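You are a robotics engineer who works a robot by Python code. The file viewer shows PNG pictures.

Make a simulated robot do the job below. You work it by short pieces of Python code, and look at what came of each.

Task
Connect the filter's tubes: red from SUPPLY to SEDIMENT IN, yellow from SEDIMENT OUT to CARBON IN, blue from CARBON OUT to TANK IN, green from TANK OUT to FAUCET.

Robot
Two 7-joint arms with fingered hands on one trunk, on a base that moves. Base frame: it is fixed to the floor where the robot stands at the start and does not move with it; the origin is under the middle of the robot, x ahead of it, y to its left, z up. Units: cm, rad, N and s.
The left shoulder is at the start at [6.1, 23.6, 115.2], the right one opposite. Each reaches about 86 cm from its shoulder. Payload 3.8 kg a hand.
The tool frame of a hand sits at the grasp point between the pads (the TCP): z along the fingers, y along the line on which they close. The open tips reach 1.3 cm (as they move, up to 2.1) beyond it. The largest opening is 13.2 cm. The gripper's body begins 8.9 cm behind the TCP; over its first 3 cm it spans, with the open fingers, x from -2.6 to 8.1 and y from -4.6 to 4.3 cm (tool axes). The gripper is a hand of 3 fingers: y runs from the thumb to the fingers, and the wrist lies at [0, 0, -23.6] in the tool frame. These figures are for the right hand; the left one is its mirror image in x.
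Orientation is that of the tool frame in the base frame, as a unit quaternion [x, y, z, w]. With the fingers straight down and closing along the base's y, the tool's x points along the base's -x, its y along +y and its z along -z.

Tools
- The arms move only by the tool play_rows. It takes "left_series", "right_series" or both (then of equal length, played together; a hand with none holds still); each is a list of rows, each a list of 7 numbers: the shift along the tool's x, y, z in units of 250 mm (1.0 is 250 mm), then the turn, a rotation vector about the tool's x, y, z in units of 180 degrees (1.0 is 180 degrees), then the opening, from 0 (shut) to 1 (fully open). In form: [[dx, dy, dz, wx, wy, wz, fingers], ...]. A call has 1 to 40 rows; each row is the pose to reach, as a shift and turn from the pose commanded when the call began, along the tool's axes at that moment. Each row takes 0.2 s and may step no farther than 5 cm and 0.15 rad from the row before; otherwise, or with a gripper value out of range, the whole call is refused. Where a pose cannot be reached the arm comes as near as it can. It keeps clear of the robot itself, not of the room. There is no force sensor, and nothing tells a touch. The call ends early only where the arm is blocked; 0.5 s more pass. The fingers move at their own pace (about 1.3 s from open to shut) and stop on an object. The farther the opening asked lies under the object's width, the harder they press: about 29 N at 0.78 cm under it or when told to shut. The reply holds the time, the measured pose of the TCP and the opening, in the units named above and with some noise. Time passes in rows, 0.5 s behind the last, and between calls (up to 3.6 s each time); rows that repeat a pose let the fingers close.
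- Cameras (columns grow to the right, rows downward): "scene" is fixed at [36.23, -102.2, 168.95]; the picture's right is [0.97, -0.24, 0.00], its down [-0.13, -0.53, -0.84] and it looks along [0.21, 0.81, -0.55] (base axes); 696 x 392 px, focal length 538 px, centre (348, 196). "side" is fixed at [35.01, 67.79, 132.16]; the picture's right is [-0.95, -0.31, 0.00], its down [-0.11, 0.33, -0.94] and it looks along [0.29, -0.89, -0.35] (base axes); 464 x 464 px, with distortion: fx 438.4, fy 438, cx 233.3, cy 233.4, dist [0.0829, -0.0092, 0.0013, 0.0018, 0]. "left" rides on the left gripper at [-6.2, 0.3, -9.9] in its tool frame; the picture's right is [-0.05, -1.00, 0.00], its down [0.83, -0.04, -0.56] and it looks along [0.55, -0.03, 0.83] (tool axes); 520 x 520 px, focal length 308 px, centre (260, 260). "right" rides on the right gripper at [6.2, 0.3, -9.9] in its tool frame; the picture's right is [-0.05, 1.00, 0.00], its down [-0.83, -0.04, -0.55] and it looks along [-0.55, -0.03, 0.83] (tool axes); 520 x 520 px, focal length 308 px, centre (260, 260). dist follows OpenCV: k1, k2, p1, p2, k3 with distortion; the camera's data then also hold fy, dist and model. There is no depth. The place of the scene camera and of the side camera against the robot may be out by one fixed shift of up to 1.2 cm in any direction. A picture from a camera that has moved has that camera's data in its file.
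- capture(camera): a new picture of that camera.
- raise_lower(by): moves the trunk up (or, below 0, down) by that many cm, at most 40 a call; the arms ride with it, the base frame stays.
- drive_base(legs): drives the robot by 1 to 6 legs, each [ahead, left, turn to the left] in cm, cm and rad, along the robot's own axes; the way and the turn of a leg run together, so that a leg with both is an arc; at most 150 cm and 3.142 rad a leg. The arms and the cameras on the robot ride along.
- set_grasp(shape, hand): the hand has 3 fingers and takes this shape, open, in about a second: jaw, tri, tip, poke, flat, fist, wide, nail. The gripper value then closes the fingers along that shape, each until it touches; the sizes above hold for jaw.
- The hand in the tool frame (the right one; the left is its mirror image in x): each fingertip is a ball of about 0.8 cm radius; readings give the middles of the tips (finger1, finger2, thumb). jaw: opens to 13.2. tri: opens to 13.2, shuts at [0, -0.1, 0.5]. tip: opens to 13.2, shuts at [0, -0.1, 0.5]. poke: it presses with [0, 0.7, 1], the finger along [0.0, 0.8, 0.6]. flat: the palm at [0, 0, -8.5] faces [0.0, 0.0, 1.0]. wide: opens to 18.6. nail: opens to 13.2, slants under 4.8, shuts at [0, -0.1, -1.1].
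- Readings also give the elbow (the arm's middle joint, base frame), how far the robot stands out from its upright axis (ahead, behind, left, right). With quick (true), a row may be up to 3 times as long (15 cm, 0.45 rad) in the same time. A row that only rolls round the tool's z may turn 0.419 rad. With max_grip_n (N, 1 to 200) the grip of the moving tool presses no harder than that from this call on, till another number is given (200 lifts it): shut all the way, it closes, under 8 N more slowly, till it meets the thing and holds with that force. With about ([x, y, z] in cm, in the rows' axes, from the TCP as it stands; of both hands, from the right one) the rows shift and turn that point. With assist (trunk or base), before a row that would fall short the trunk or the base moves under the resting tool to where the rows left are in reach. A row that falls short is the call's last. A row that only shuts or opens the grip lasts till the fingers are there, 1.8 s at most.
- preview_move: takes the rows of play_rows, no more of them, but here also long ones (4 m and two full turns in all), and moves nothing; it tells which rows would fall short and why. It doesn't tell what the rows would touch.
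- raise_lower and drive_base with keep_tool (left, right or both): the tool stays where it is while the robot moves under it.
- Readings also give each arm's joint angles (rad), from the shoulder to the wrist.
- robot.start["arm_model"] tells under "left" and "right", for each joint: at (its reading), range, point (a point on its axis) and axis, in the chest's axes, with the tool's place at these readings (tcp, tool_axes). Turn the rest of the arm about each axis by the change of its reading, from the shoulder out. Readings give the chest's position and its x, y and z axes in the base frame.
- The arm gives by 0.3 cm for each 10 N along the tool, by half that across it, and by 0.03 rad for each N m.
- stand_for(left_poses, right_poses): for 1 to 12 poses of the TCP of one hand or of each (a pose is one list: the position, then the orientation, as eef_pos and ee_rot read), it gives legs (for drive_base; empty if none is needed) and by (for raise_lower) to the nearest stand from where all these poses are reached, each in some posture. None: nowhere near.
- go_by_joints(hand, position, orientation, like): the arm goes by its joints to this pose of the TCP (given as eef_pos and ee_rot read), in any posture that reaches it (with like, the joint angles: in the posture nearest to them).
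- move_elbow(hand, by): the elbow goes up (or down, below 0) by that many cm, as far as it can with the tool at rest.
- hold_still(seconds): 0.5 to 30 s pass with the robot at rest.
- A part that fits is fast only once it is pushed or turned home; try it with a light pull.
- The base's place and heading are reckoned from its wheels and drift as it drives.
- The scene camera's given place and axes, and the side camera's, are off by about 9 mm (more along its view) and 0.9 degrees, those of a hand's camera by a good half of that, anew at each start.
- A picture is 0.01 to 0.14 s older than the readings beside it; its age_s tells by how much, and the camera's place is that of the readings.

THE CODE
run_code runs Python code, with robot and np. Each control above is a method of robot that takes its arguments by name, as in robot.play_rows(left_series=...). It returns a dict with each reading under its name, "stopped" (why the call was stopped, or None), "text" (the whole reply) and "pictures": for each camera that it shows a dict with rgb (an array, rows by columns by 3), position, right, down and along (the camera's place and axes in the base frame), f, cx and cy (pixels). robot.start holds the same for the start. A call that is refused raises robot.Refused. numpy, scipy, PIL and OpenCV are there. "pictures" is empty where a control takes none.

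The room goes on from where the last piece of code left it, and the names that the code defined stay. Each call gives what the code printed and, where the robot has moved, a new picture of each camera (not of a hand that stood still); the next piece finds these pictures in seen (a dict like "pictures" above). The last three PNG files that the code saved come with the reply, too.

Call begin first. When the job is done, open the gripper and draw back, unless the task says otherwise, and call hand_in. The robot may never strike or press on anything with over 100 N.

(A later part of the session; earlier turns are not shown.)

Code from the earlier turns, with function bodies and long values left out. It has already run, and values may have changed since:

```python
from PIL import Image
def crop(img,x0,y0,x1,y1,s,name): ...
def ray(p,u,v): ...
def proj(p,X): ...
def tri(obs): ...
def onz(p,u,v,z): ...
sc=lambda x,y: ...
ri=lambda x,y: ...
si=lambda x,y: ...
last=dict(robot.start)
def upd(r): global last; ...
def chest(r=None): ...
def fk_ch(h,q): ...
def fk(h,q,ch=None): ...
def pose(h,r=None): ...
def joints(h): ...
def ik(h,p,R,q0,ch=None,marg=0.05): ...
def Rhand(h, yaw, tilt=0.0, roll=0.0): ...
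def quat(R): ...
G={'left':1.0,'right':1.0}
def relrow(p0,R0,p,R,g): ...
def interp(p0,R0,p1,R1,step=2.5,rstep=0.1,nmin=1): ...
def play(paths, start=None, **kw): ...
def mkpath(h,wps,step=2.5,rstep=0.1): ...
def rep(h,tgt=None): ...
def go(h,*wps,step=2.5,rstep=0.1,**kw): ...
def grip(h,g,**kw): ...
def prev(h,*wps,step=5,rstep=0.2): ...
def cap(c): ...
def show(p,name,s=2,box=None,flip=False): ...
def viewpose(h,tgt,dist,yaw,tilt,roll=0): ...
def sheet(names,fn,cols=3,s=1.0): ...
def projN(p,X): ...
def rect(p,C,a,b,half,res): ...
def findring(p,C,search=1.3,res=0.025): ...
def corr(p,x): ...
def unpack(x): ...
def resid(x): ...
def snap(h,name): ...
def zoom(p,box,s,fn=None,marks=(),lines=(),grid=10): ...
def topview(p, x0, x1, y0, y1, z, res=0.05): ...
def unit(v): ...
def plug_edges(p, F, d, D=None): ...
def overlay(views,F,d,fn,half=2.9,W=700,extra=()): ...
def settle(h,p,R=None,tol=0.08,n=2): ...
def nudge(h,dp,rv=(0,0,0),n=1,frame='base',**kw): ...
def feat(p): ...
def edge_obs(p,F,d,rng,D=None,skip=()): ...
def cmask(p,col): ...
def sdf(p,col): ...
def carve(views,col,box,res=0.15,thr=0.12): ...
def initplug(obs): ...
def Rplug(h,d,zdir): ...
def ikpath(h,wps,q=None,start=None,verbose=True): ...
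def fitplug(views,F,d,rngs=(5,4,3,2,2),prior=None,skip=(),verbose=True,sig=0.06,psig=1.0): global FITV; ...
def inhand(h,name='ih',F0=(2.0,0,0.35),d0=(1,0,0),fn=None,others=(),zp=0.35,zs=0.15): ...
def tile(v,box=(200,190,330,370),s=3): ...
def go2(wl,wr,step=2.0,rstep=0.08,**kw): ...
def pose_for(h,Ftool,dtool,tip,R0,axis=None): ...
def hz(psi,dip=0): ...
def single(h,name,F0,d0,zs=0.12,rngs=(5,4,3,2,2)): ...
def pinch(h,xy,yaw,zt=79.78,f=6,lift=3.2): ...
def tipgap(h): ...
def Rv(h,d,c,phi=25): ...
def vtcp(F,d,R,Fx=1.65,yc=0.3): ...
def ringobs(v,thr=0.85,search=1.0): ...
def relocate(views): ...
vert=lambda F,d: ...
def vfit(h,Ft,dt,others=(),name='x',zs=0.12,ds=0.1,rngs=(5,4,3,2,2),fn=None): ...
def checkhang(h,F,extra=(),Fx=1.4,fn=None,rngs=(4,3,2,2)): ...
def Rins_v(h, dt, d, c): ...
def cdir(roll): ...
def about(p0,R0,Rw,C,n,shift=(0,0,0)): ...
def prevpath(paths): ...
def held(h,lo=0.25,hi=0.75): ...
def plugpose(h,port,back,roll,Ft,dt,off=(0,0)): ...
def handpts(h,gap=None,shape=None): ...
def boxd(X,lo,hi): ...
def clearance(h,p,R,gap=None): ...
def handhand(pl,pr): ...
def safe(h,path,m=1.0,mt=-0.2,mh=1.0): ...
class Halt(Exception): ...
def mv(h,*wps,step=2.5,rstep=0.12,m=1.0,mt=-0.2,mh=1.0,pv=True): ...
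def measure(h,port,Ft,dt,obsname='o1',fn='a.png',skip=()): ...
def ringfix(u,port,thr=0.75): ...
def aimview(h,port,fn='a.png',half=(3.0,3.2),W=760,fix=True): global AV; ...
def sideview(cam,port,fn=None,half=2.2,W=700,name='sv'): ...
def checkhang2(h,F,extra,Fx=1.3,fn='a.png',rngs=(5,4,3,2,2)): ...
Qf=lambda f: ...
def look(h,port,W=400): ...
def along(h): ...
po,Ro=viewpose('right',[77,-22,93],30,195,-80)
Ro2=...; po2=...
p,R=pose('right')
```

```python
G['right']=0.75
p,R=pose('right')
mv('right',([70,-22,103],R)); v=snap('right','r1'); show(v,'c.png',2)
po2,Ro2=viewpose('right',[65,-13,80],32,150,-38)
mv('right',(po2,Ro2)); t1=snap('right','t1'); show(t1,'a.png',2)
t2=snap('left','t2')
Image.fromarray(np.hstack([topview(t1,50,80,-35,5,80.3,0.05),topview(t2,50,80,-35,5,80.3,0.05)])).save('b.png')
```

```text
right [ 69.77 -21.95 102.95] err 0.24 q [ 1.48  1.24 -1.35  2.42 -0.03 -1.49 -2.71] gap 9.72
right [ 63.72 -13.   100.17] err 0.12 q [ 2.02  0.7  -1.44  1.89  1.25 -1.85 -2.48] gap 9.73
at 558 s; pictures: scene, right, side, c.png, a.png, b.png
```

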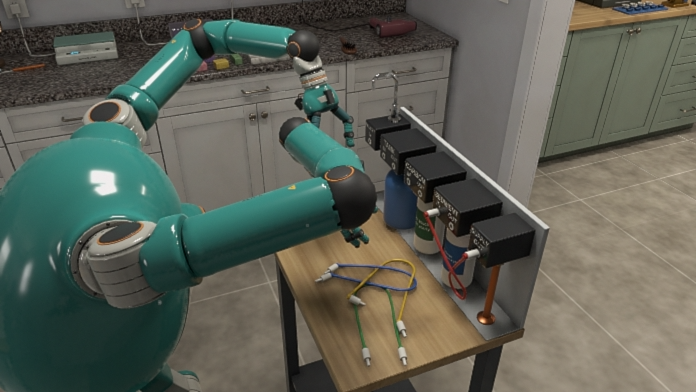

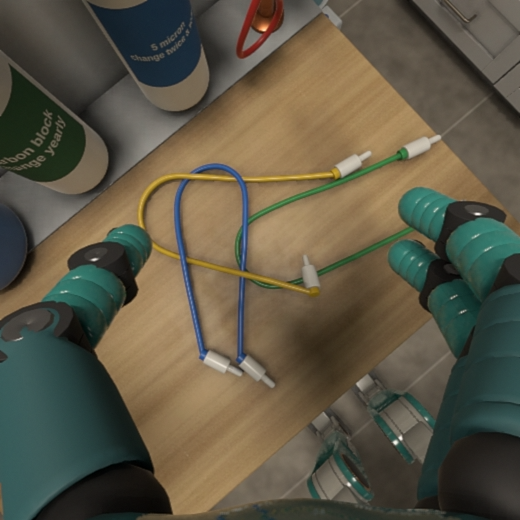

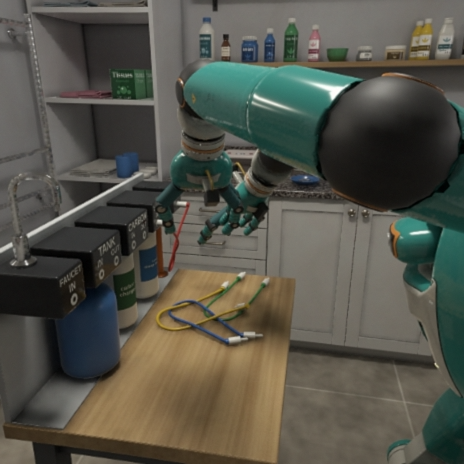

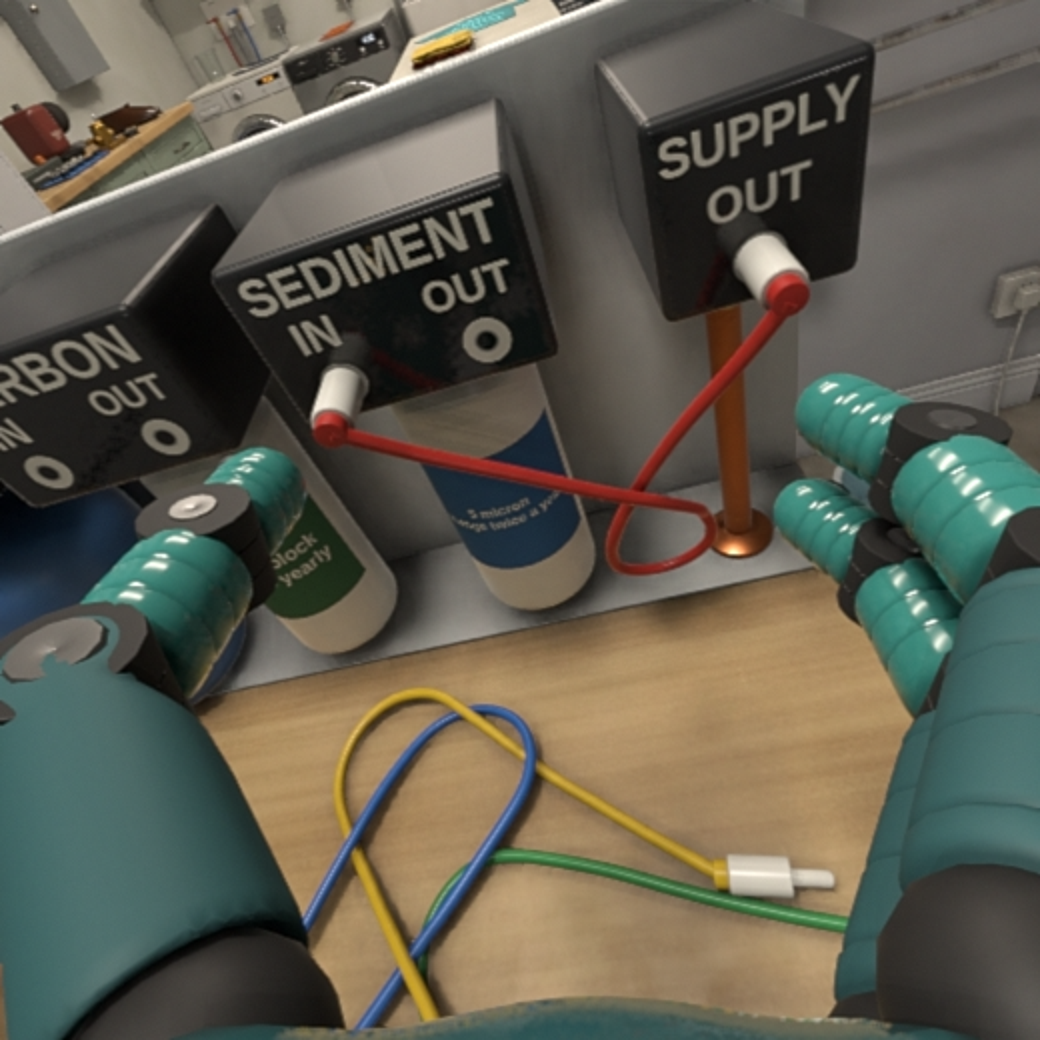

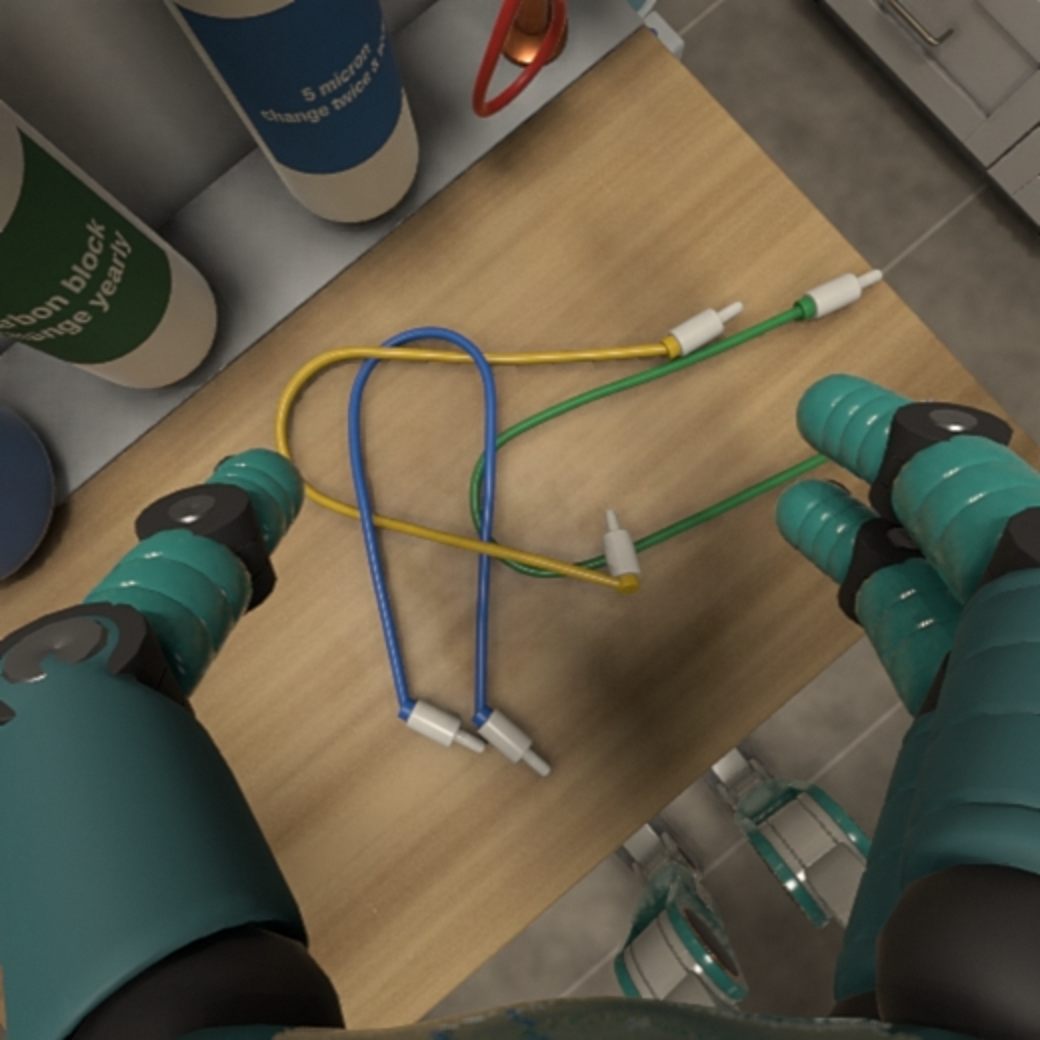

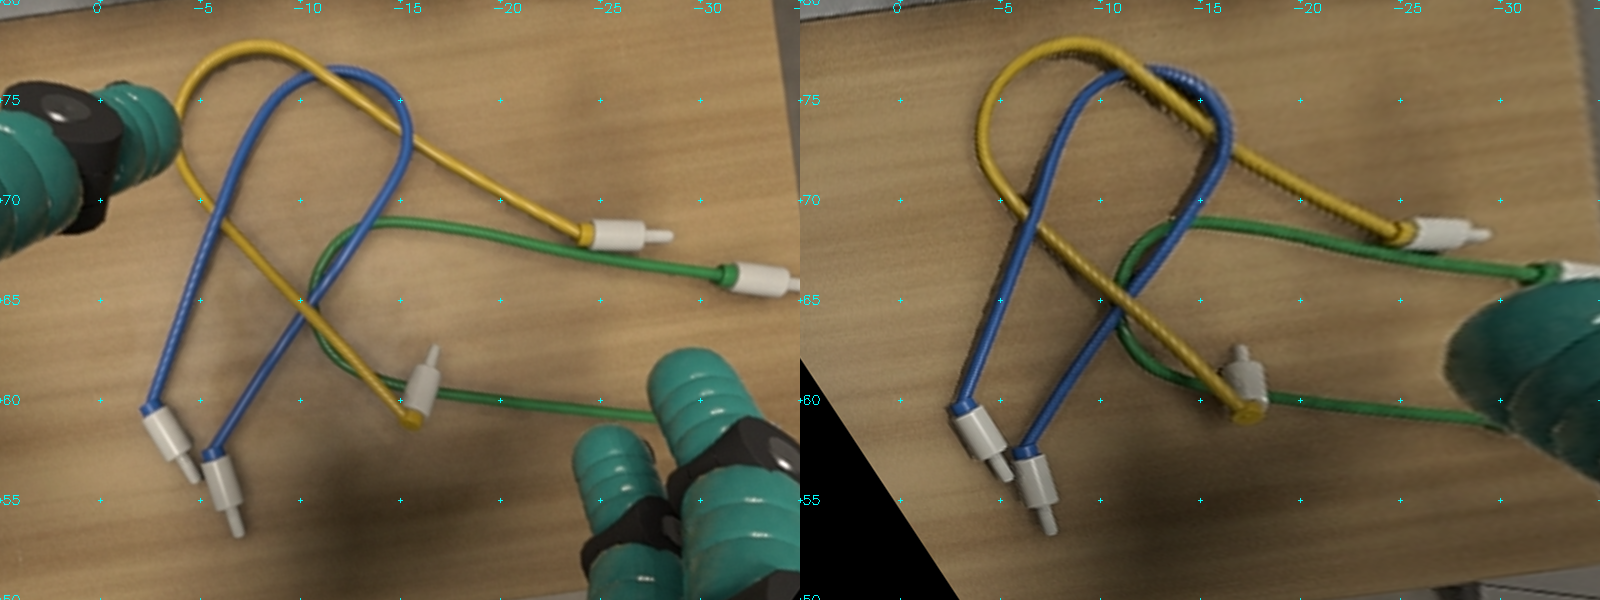

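```python
for xy,yaw in [((72.5,-3.9),8),((71.5,-4.3),25),((73.5,-3.8),0)]:
    for tilt in (0,8):
        R=Rhand('left',yaw,tilt); print(xy,yaw,tilt,np.round(clearance('left',np.array([*xy,79.8]),R,2),1))
        ikpath('left',[([xy[0]-3,xy[1]+2,92],R),([*xy,79.8],R)])
Image.fromarray(np.hstack([topview(t1,66,80,-12,2,80.3,0.02),topview(t2,66,80,-12,2,80.3,0.02)])).save('b.png')
```

```text
(72.5, -3.9) 8 0 [ 0.8 -1.7]
  ik [69.5 -1.9 92. ] q [ 2.05  0.53 -1.71  1.09  1.94 -1.34 -0.66] e 0.00 worst 0.00 elbow [ 46.68  16.58 121.39] wrist [ 69.49  -1.89 115.64]
  ik [72.5 -3.9 79.8] q [ 1.84  0.24 -1.74  0.64  1.9  -1.25 -0.84] e 0.00 worst 0.00 elbow [ 47.24   9.74 111.89] wrist [ 72.49  -3.89 103.44]
(72.5, -3.9) 8 8 [ 4.1 -1.8]
  ik [69.5 -1.9 92. ] q [ 2.07  0.6  -1.71  1.29  1.79 -1.23 -0.49] e 0.00 worst 0.00 elbow [ 46.09  18.58 122.53] wrist [ 66.24  -2.35 115.41]
  ik [72.5 -3.9 79.8] q [ 1.86  0.36 -1.76  0.95  1.73 -1.1  -0.6 ] e 0.00 worst 0.00 elbow [ 47.45  13.24 113.74] wrist [ 69.24  -4.35 103.21]
(71.5, -4.3) 25 0 [ 1.8 -1.7]
  ik [68.5 -2.3 92. ] q [ 2.07  0.55 -1.73  1.15  1.95 -1.32 -0.32] e 0.00 worst 0.00 elbow [ 46.49  16.93 122.06] wrist [ 68.49  -2.3  115.64]
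  ik [71.5 -4.3 79.8] q [ 1.86  0.28 -1.76  0.75  1.91 -1.22 -0.48] e 0.00 worst 0.00 elbow [ 47.38  10.77 112.73] wrist [ 71.49  -4.3  103.44]
(71.5, -4.3) 25 8 [ 4.7 -1.8]
  ik [68.5 -2.3 92. ] q [ 2.09  0.58 -1.73  1.31  1.79 -1.25 -0.16] e 0.00 worst 0.00 elbow [ 46.14  17.8  123.01] wrist [ 65.51  -3.69 115.41]
  ik [71.5 -4.3 79.8] q [ 1.88  0.34 -1.78  0.97  1.72 -1.13 -0.26] e 0.00 worst 0.00 elbow [ 47.49  12.57 114.15] wrist [ 68.51  -5.69 103.21]
(73.5, -3.8) 0 0 [-0.2 -1.7]
  ik [70.5 -1.8 92. ] q [ 2.04  0.5  -1.69  1.02  1.94 -1.36 -0.84] e 0.00 worst 0.00 elbow [ 46.88  15.83 120.8 ] wrist [ 70.49  -1.79 115.64]
  ik [73.5 -3.8 79.8] q [ 1.82  0.17 -1.72  0.48  1.91 -1.29 -1.07] e 0.01 worst 0.01 elbow [ 46.9    7.75 110.83] wrist [ 73.49  -3.79 103.44]
(73.5, -3.8) 0 8 [ 3.  -1.8]
  ik [70.5 -1.8 92. ] q [ 2.05  0.59 -1.7   1.24  1.8  -1.22 -0.67] e 0.00 worst 0.00 elbow [ 46.22  18.47 122.03] wrist [ 67.2   -1.79 115.41]
  ik [73.5 -3.8 79.8] q [ 1.85  0.35 -1.74  0.88  1.75 -1.1  -0.8 ] e 0.00 worst 0.00 elbow [ 47.43  12.85 113.16] wrist [ 70.2   -3.79 103.21]
at 558 s; pictures: b.png
```

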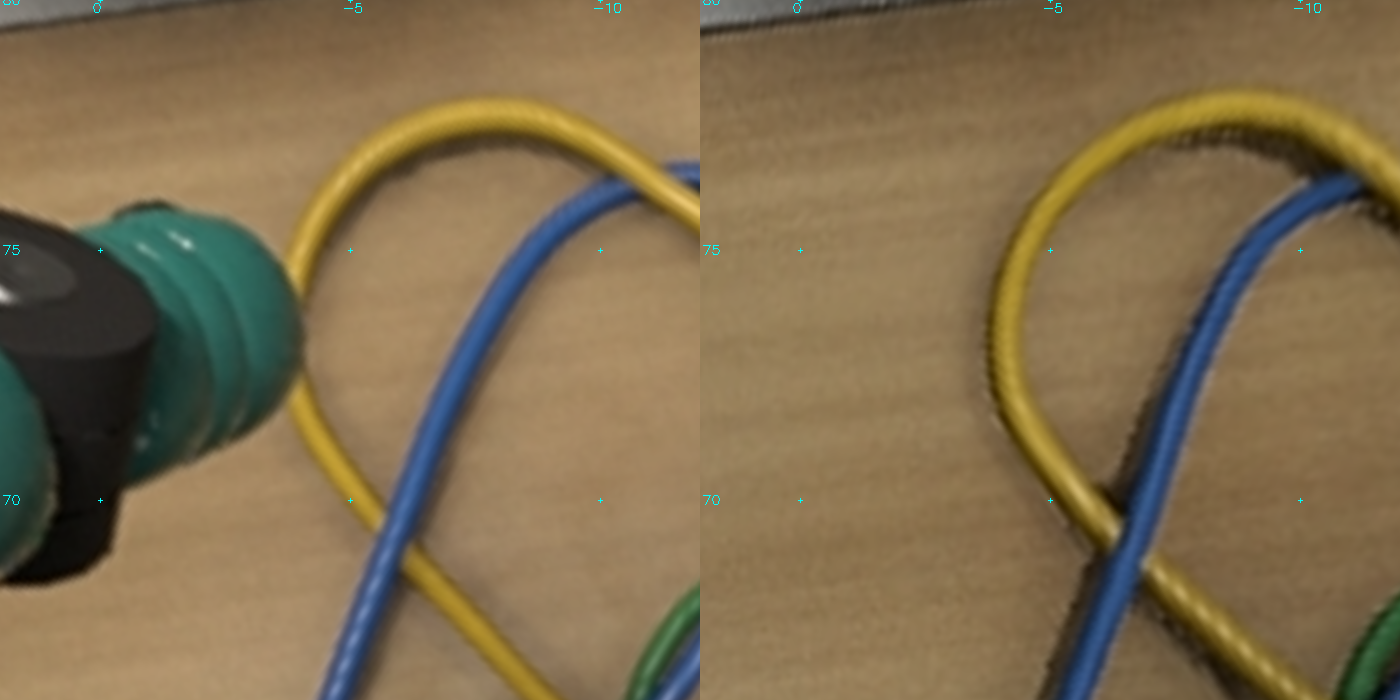

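```python
po,Ro=viewpose('right',[67,-7,82],36,80,15); print(po)
ikpath('right',[(po,Ro)])
mv('right',(po,Ro))
upd(robot.set_grasp(shape='nail',hand='left')); G['left']=1.0
grip('left',1.9/13.2,max_grip_n=6)
Rp=Rhand('left',3,4)
mv('left',([66,0,96],Rp),([73,-3.9,86],Rp),mt=-2)
v=snap('left','p1'); w=snap('right','p2')
Image.fromarray(np.hstack([topview(v,66,80,-12,2,80.4,0.02),topview(w,66,80,-12,2,80.4,0.02)])).save('b.png'); print(last['left_fingertips'])
```

```text
[ 63.02 -25.07  97.77]
  ik [ 63.02 -25.07  97.77] q [ 1.59  1.34 -1.07  1.91  1.78 -1.38 -1.88] e 0.00 worst 0.00 elbow [ 45.75 -56.14 118.39] wrist [ 61.97 -31.1  120.59]
right [ 63.09 -25.33  97.81] err 0.27 q [ 1.72  1.38 -1.23  1.91  1.82 -1.31 -1.9 ] gap 9.73
left gap 1.96 [[-1.2, 1.8, -1.08], [1.15, 1.71, -1.14], [0.01, -1.89, -1.14]]
left [73.06 -4.05 85.96] err 0.17 q [ 1.93  0.36 -1.69  0.84  1.84 -1.26 -0.81] gap 1.93
[[-1.2, 1.8, -1.08], [1.15, 1.71, -1.14], [0.01, -1.89, -1.14]]
at 569 s; pictures: scene, right, left, side, b.png
```

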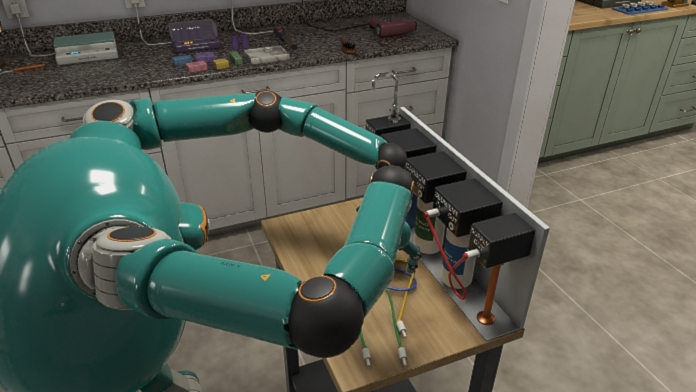

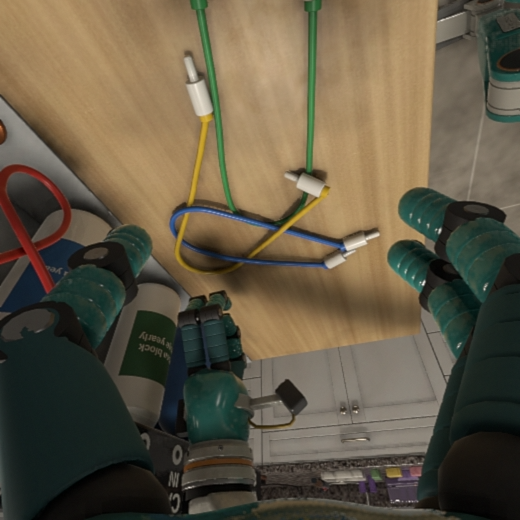

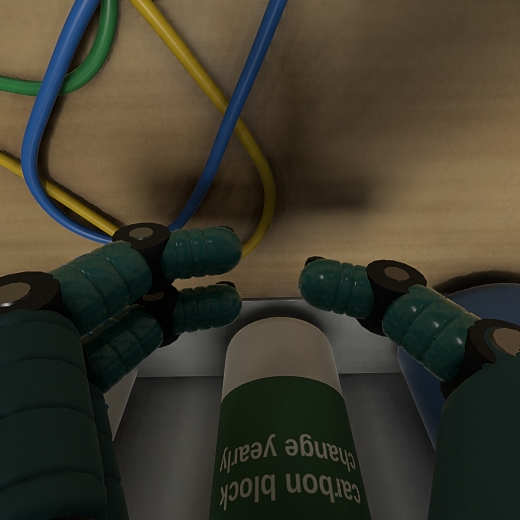

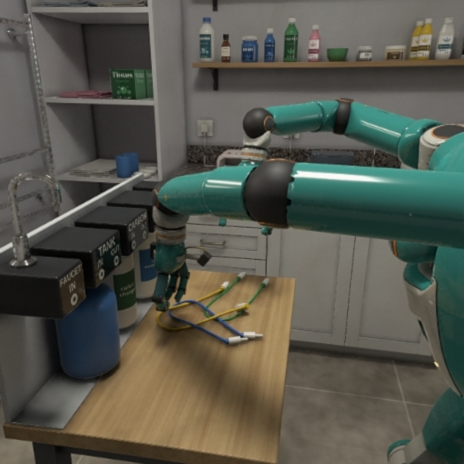

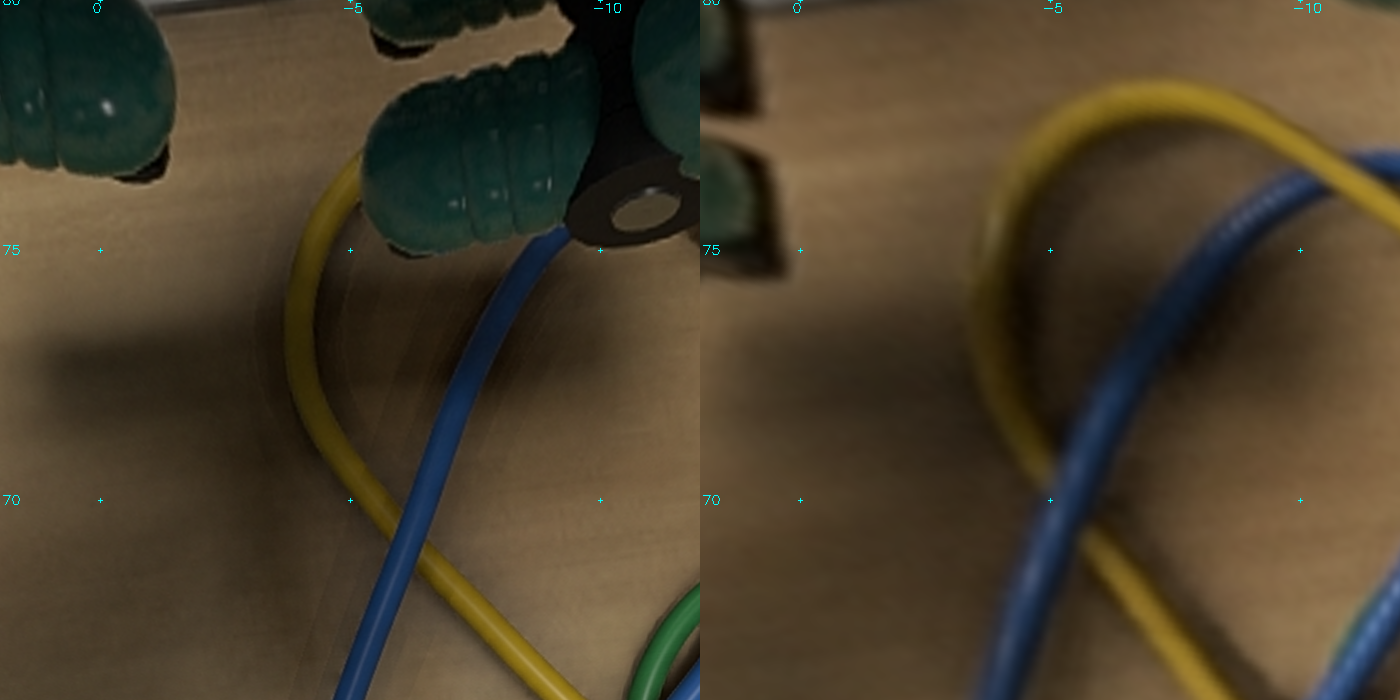

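```python
def pinch2(h,xy,yaw,tilt=0,zt=79.78,f=6,lift=3.2):
    Rg=Rhand(h,yaw,tilt); x,y=xy
    go(h,([x,y,zt+2.2],Rg),step=1.2,rstep=0.12)
    go(h,([x,y,zt],Rg),step=0.5)
    grip(h,0,max_grip_n=f)
    if lift: nudge(h,[0,0,lift],n=4); print(last[h+'_fingertips'],'tipgap',tipgap(h))
pinch2('left',(73.3,-3.95),0,4,zt=79.9)
```

```text
left p=[73.28 -3.83 82.03] gap=1.93 q=[ 1.88  0.32 -1.73  0.8   1.84 -1.2  -0.89] elb=[47.2, 11.61, 113.83] err=[-0.02  0.12 -0.07] rerr=[-0.22 -0.24 -0.35]
left p=[73.3  -4.02 79.95] gap=1.93 q=[ 1.84  0.27 -1.72  0.72  1.82 -1.2  -0.91] elb=[47.15, 10.53, 112.3] err=[ 0.   -0.07  0.05] rerr=[0.45 0.22 0.25]
left gap 0.03 [[-1.12, 0.92, -1.04], [1.18, 0.64, -0.91], [0.08, -0.99, -1.08]]
left moved [0.03 0.2  3.12] now [73.26 -3.73 83.12] gap 0.03
[[-1.2, 0.79, -1.04], [1.18, 0.64, -0.91], [-0.02, -0.93, -1.12]] tipgap 1.645
at 574 s; pictures: scene, left, side
```

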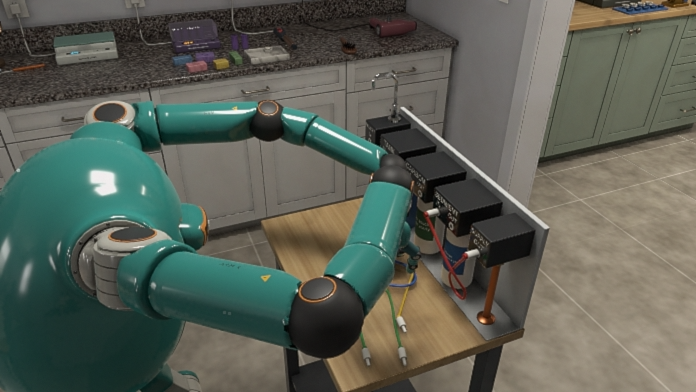

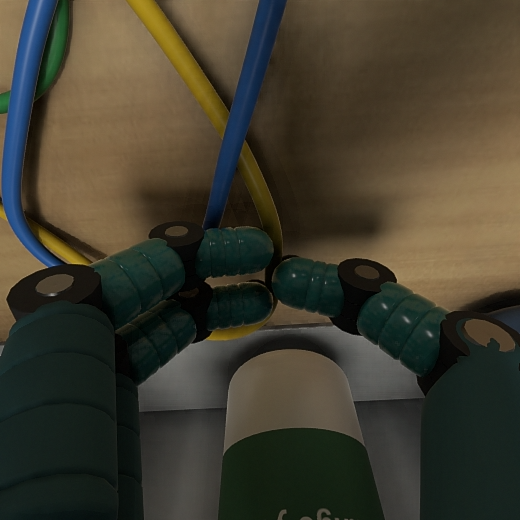

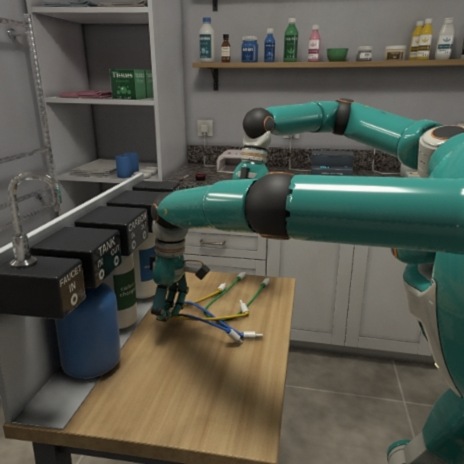

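```python
p,R=pose('left')
mv('left',([70,3,90],R),step=1.0,mt=-2)
w=snap('right','p2'); show(w,'a.png',2); print(tipgap('left'))
```

```text
left [70.14  2.78 89.98] err 0.26 q [ 2.01  0.65 -1.73  1.22  1.85 -1.25 -0.78] gap 0.03
1.645
at 577 s; pictures: scene, left, side, a.png
```

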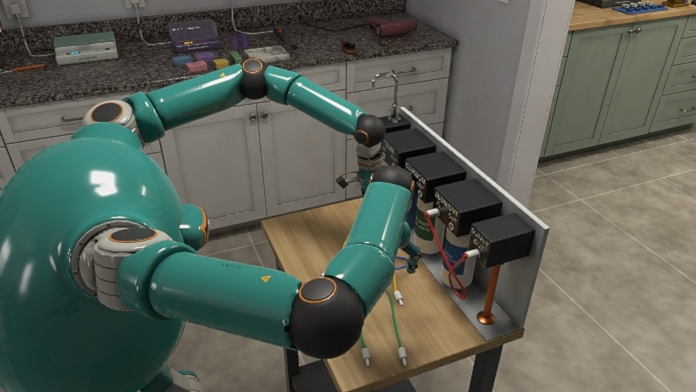

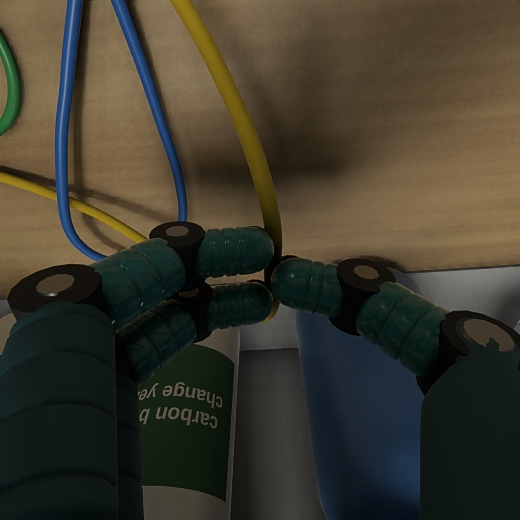

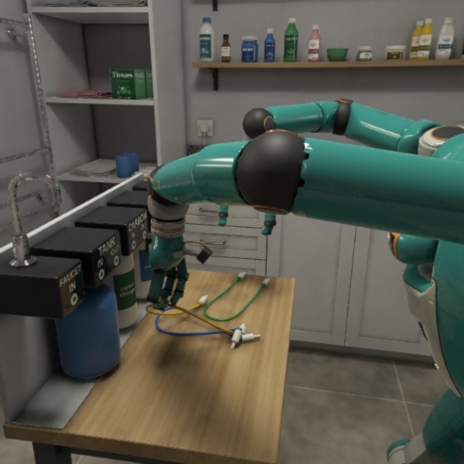

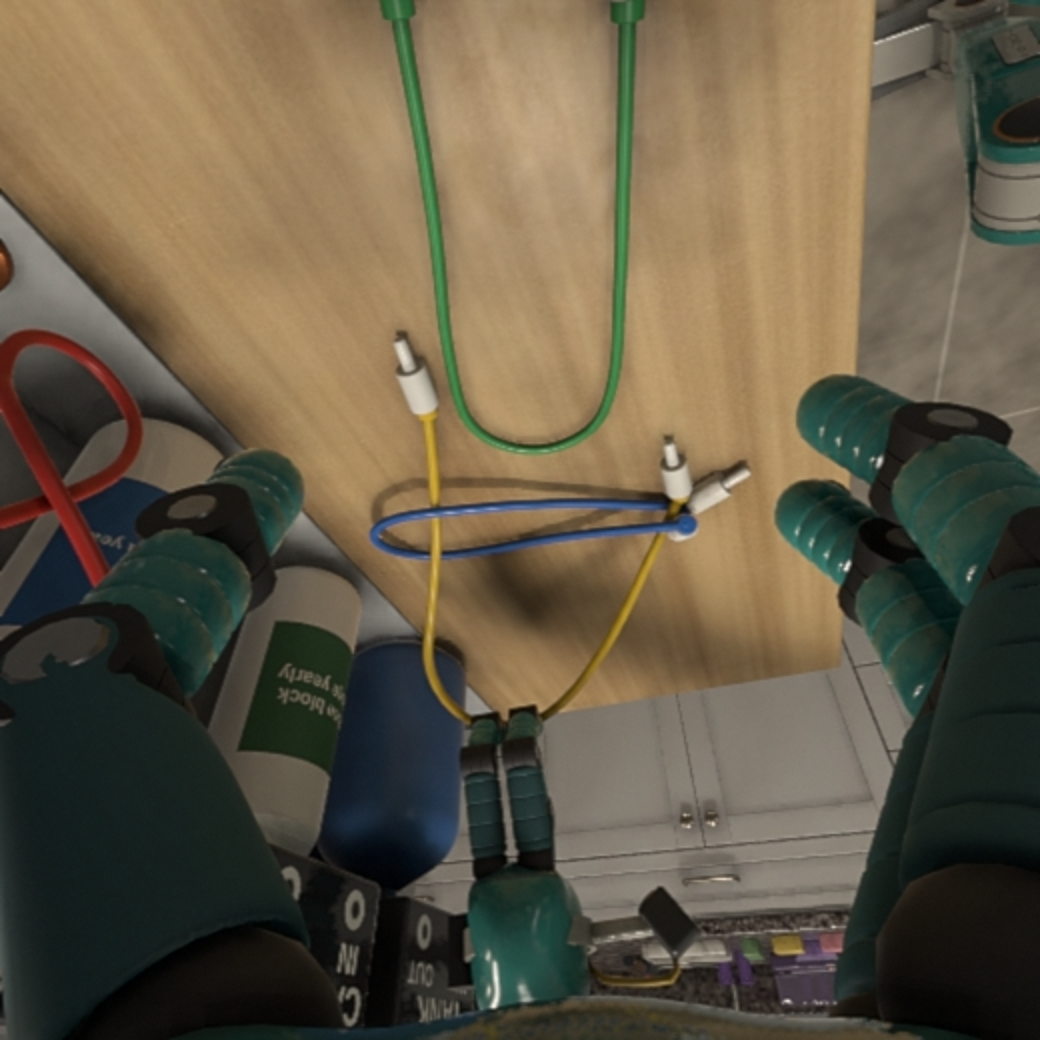

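```python
p,R=pose('left')
mv('left',([68.5,8,94],R),step=0.8,mt=-2)
w=snap('right','p2'); show(w,'a.png',2); print(tipgap('left'))
```

```text
left [68.48  8.02 94.07] err 0.08 q [ 2.06  0.83 -1.72  1.36  1.87 -1.29 -0.82] gap 0.03
1.6
at 580 s; pictures: scene, left, side, a.png
```

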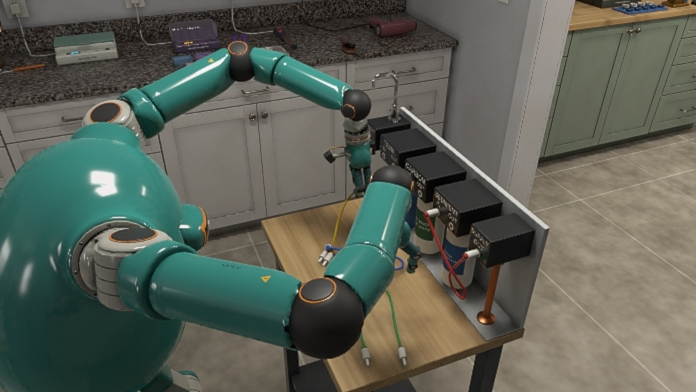

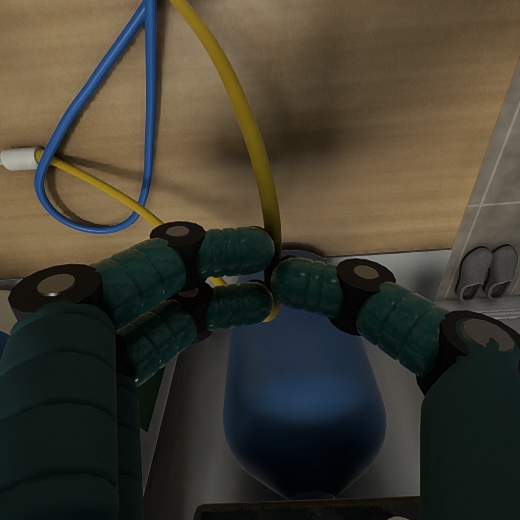

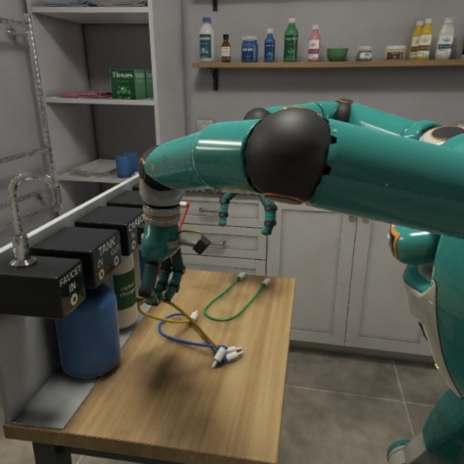

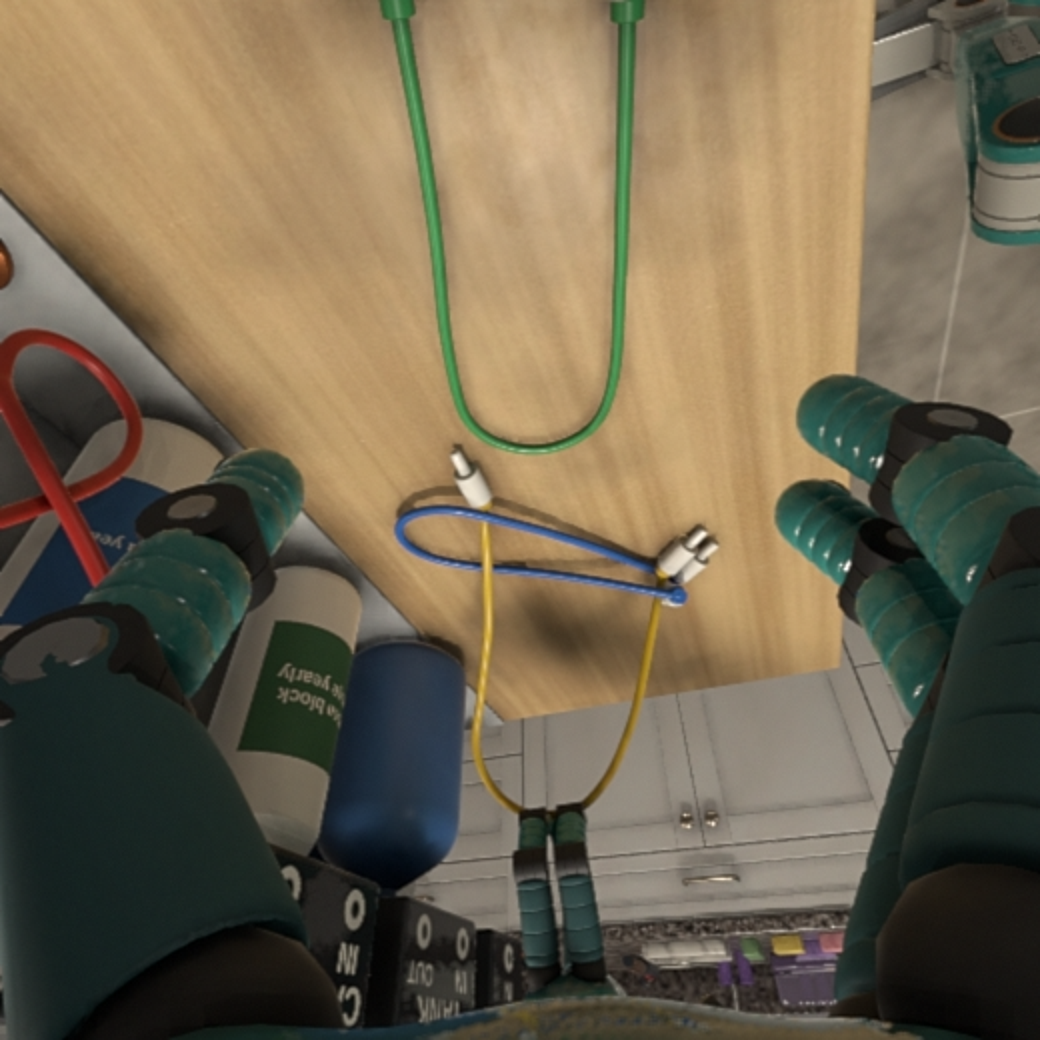

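```python
p,R=pose('left')
mv('left',([65,13,98],R),step=0.8,mt=-2)
w=snap('right','p2'); show(w,'a.png',2); print(tipgap('left'))
```

```text
left [65.06 13.25 97.96] err 0.26 q [ 2.13  1.04 -1.73  1.54  1.89 -1.33 -0.83] gap 0.03
1.6
at 582 s; pictures: scene, left, side, a.png
```

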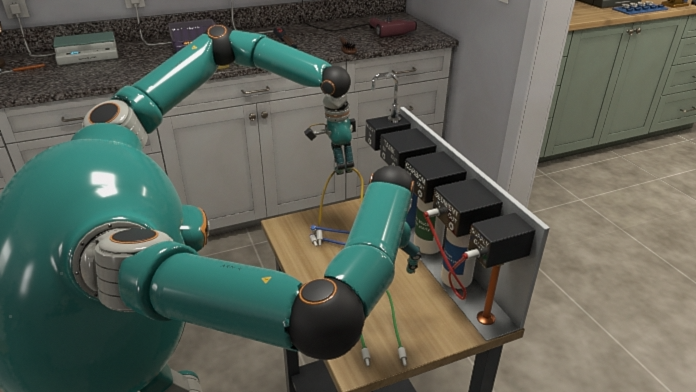

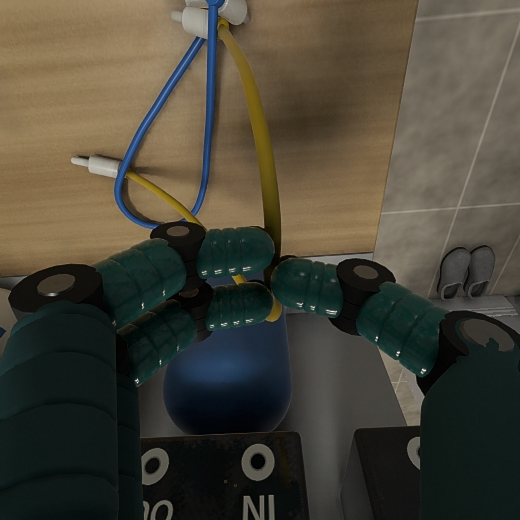

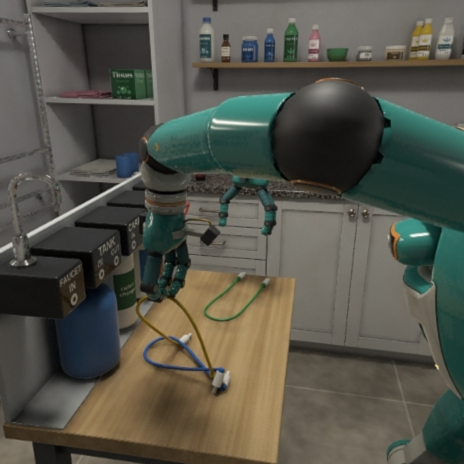

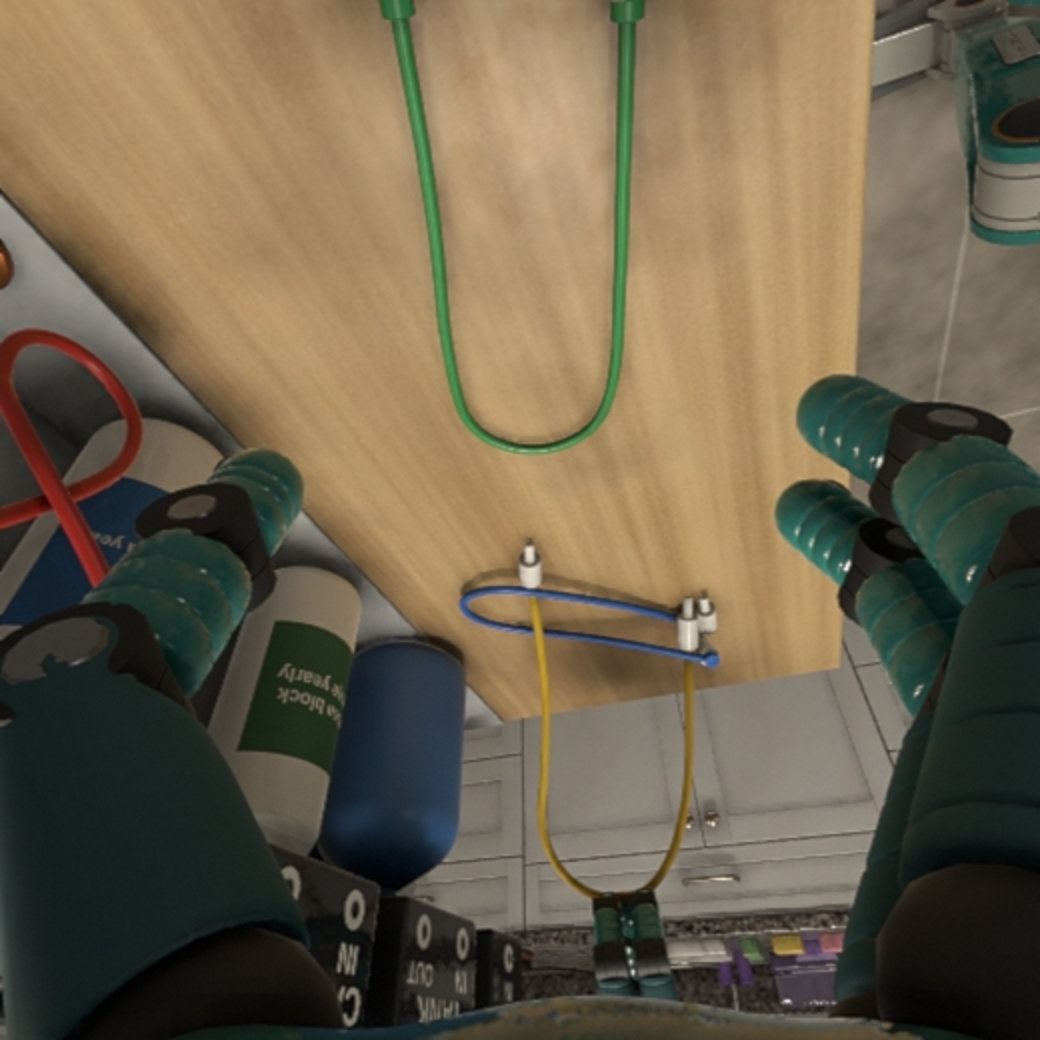

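```python
p,R=pose('left')
mv('left',([65,13,103],R),step=0.7,mt=-2)
w=snap('right','p2'); show(w,'a.png',2); print(tipgap('left'))
```

```text
left [ 64.94  12.98 103.07] err 0.09 q [ 2.23  1.05 -1.71  1.5   1.96 -1.42 -0.86] gap 0.03
1.6
at 585 s; pictures: scene, left, side, a.png
```

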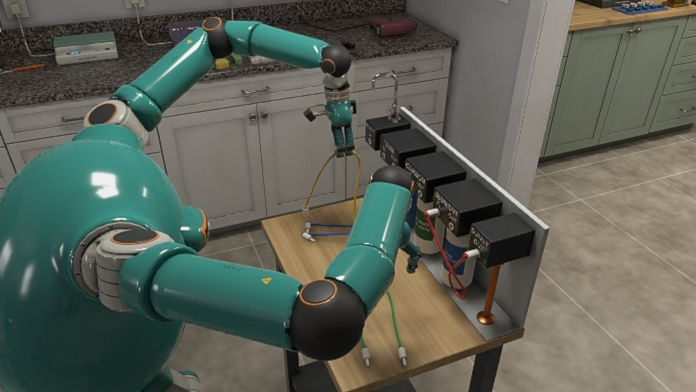

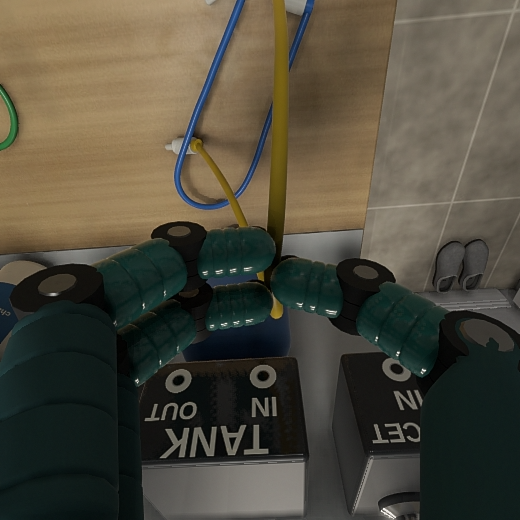

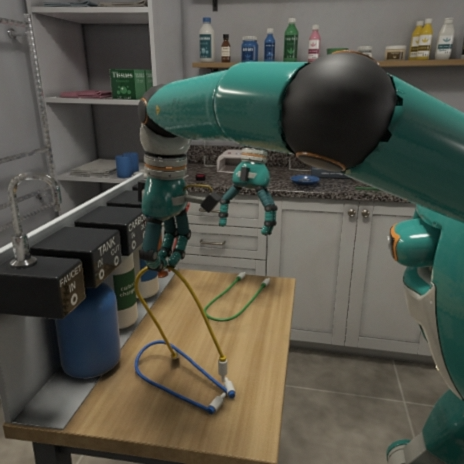

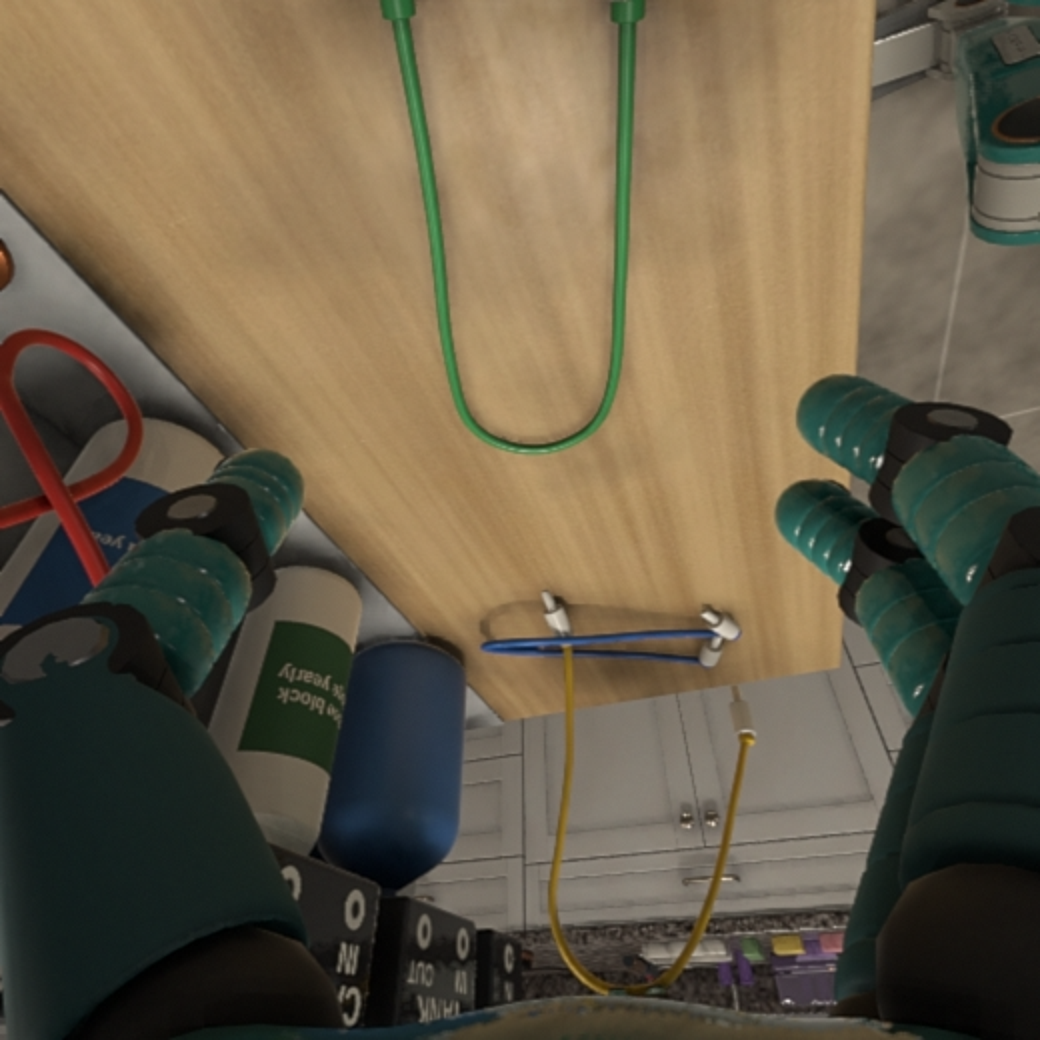

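```python
p,R=pose('left')
mv('left',([65,10,106],R),([65,8,110],R),step=0.7,mt=-2)
w=snap('right','p2'); show(w,'a.png',2); print(tipgap('left'))
```

```text
left [ 65.     7.88 109.89] err 0.16 q [ 2.35  0.94 -1.67  1.38  2.04 -1.55 -0.82] gap 0.03
1.6
at 590 s; pictures: scene, left, side, a.png
```

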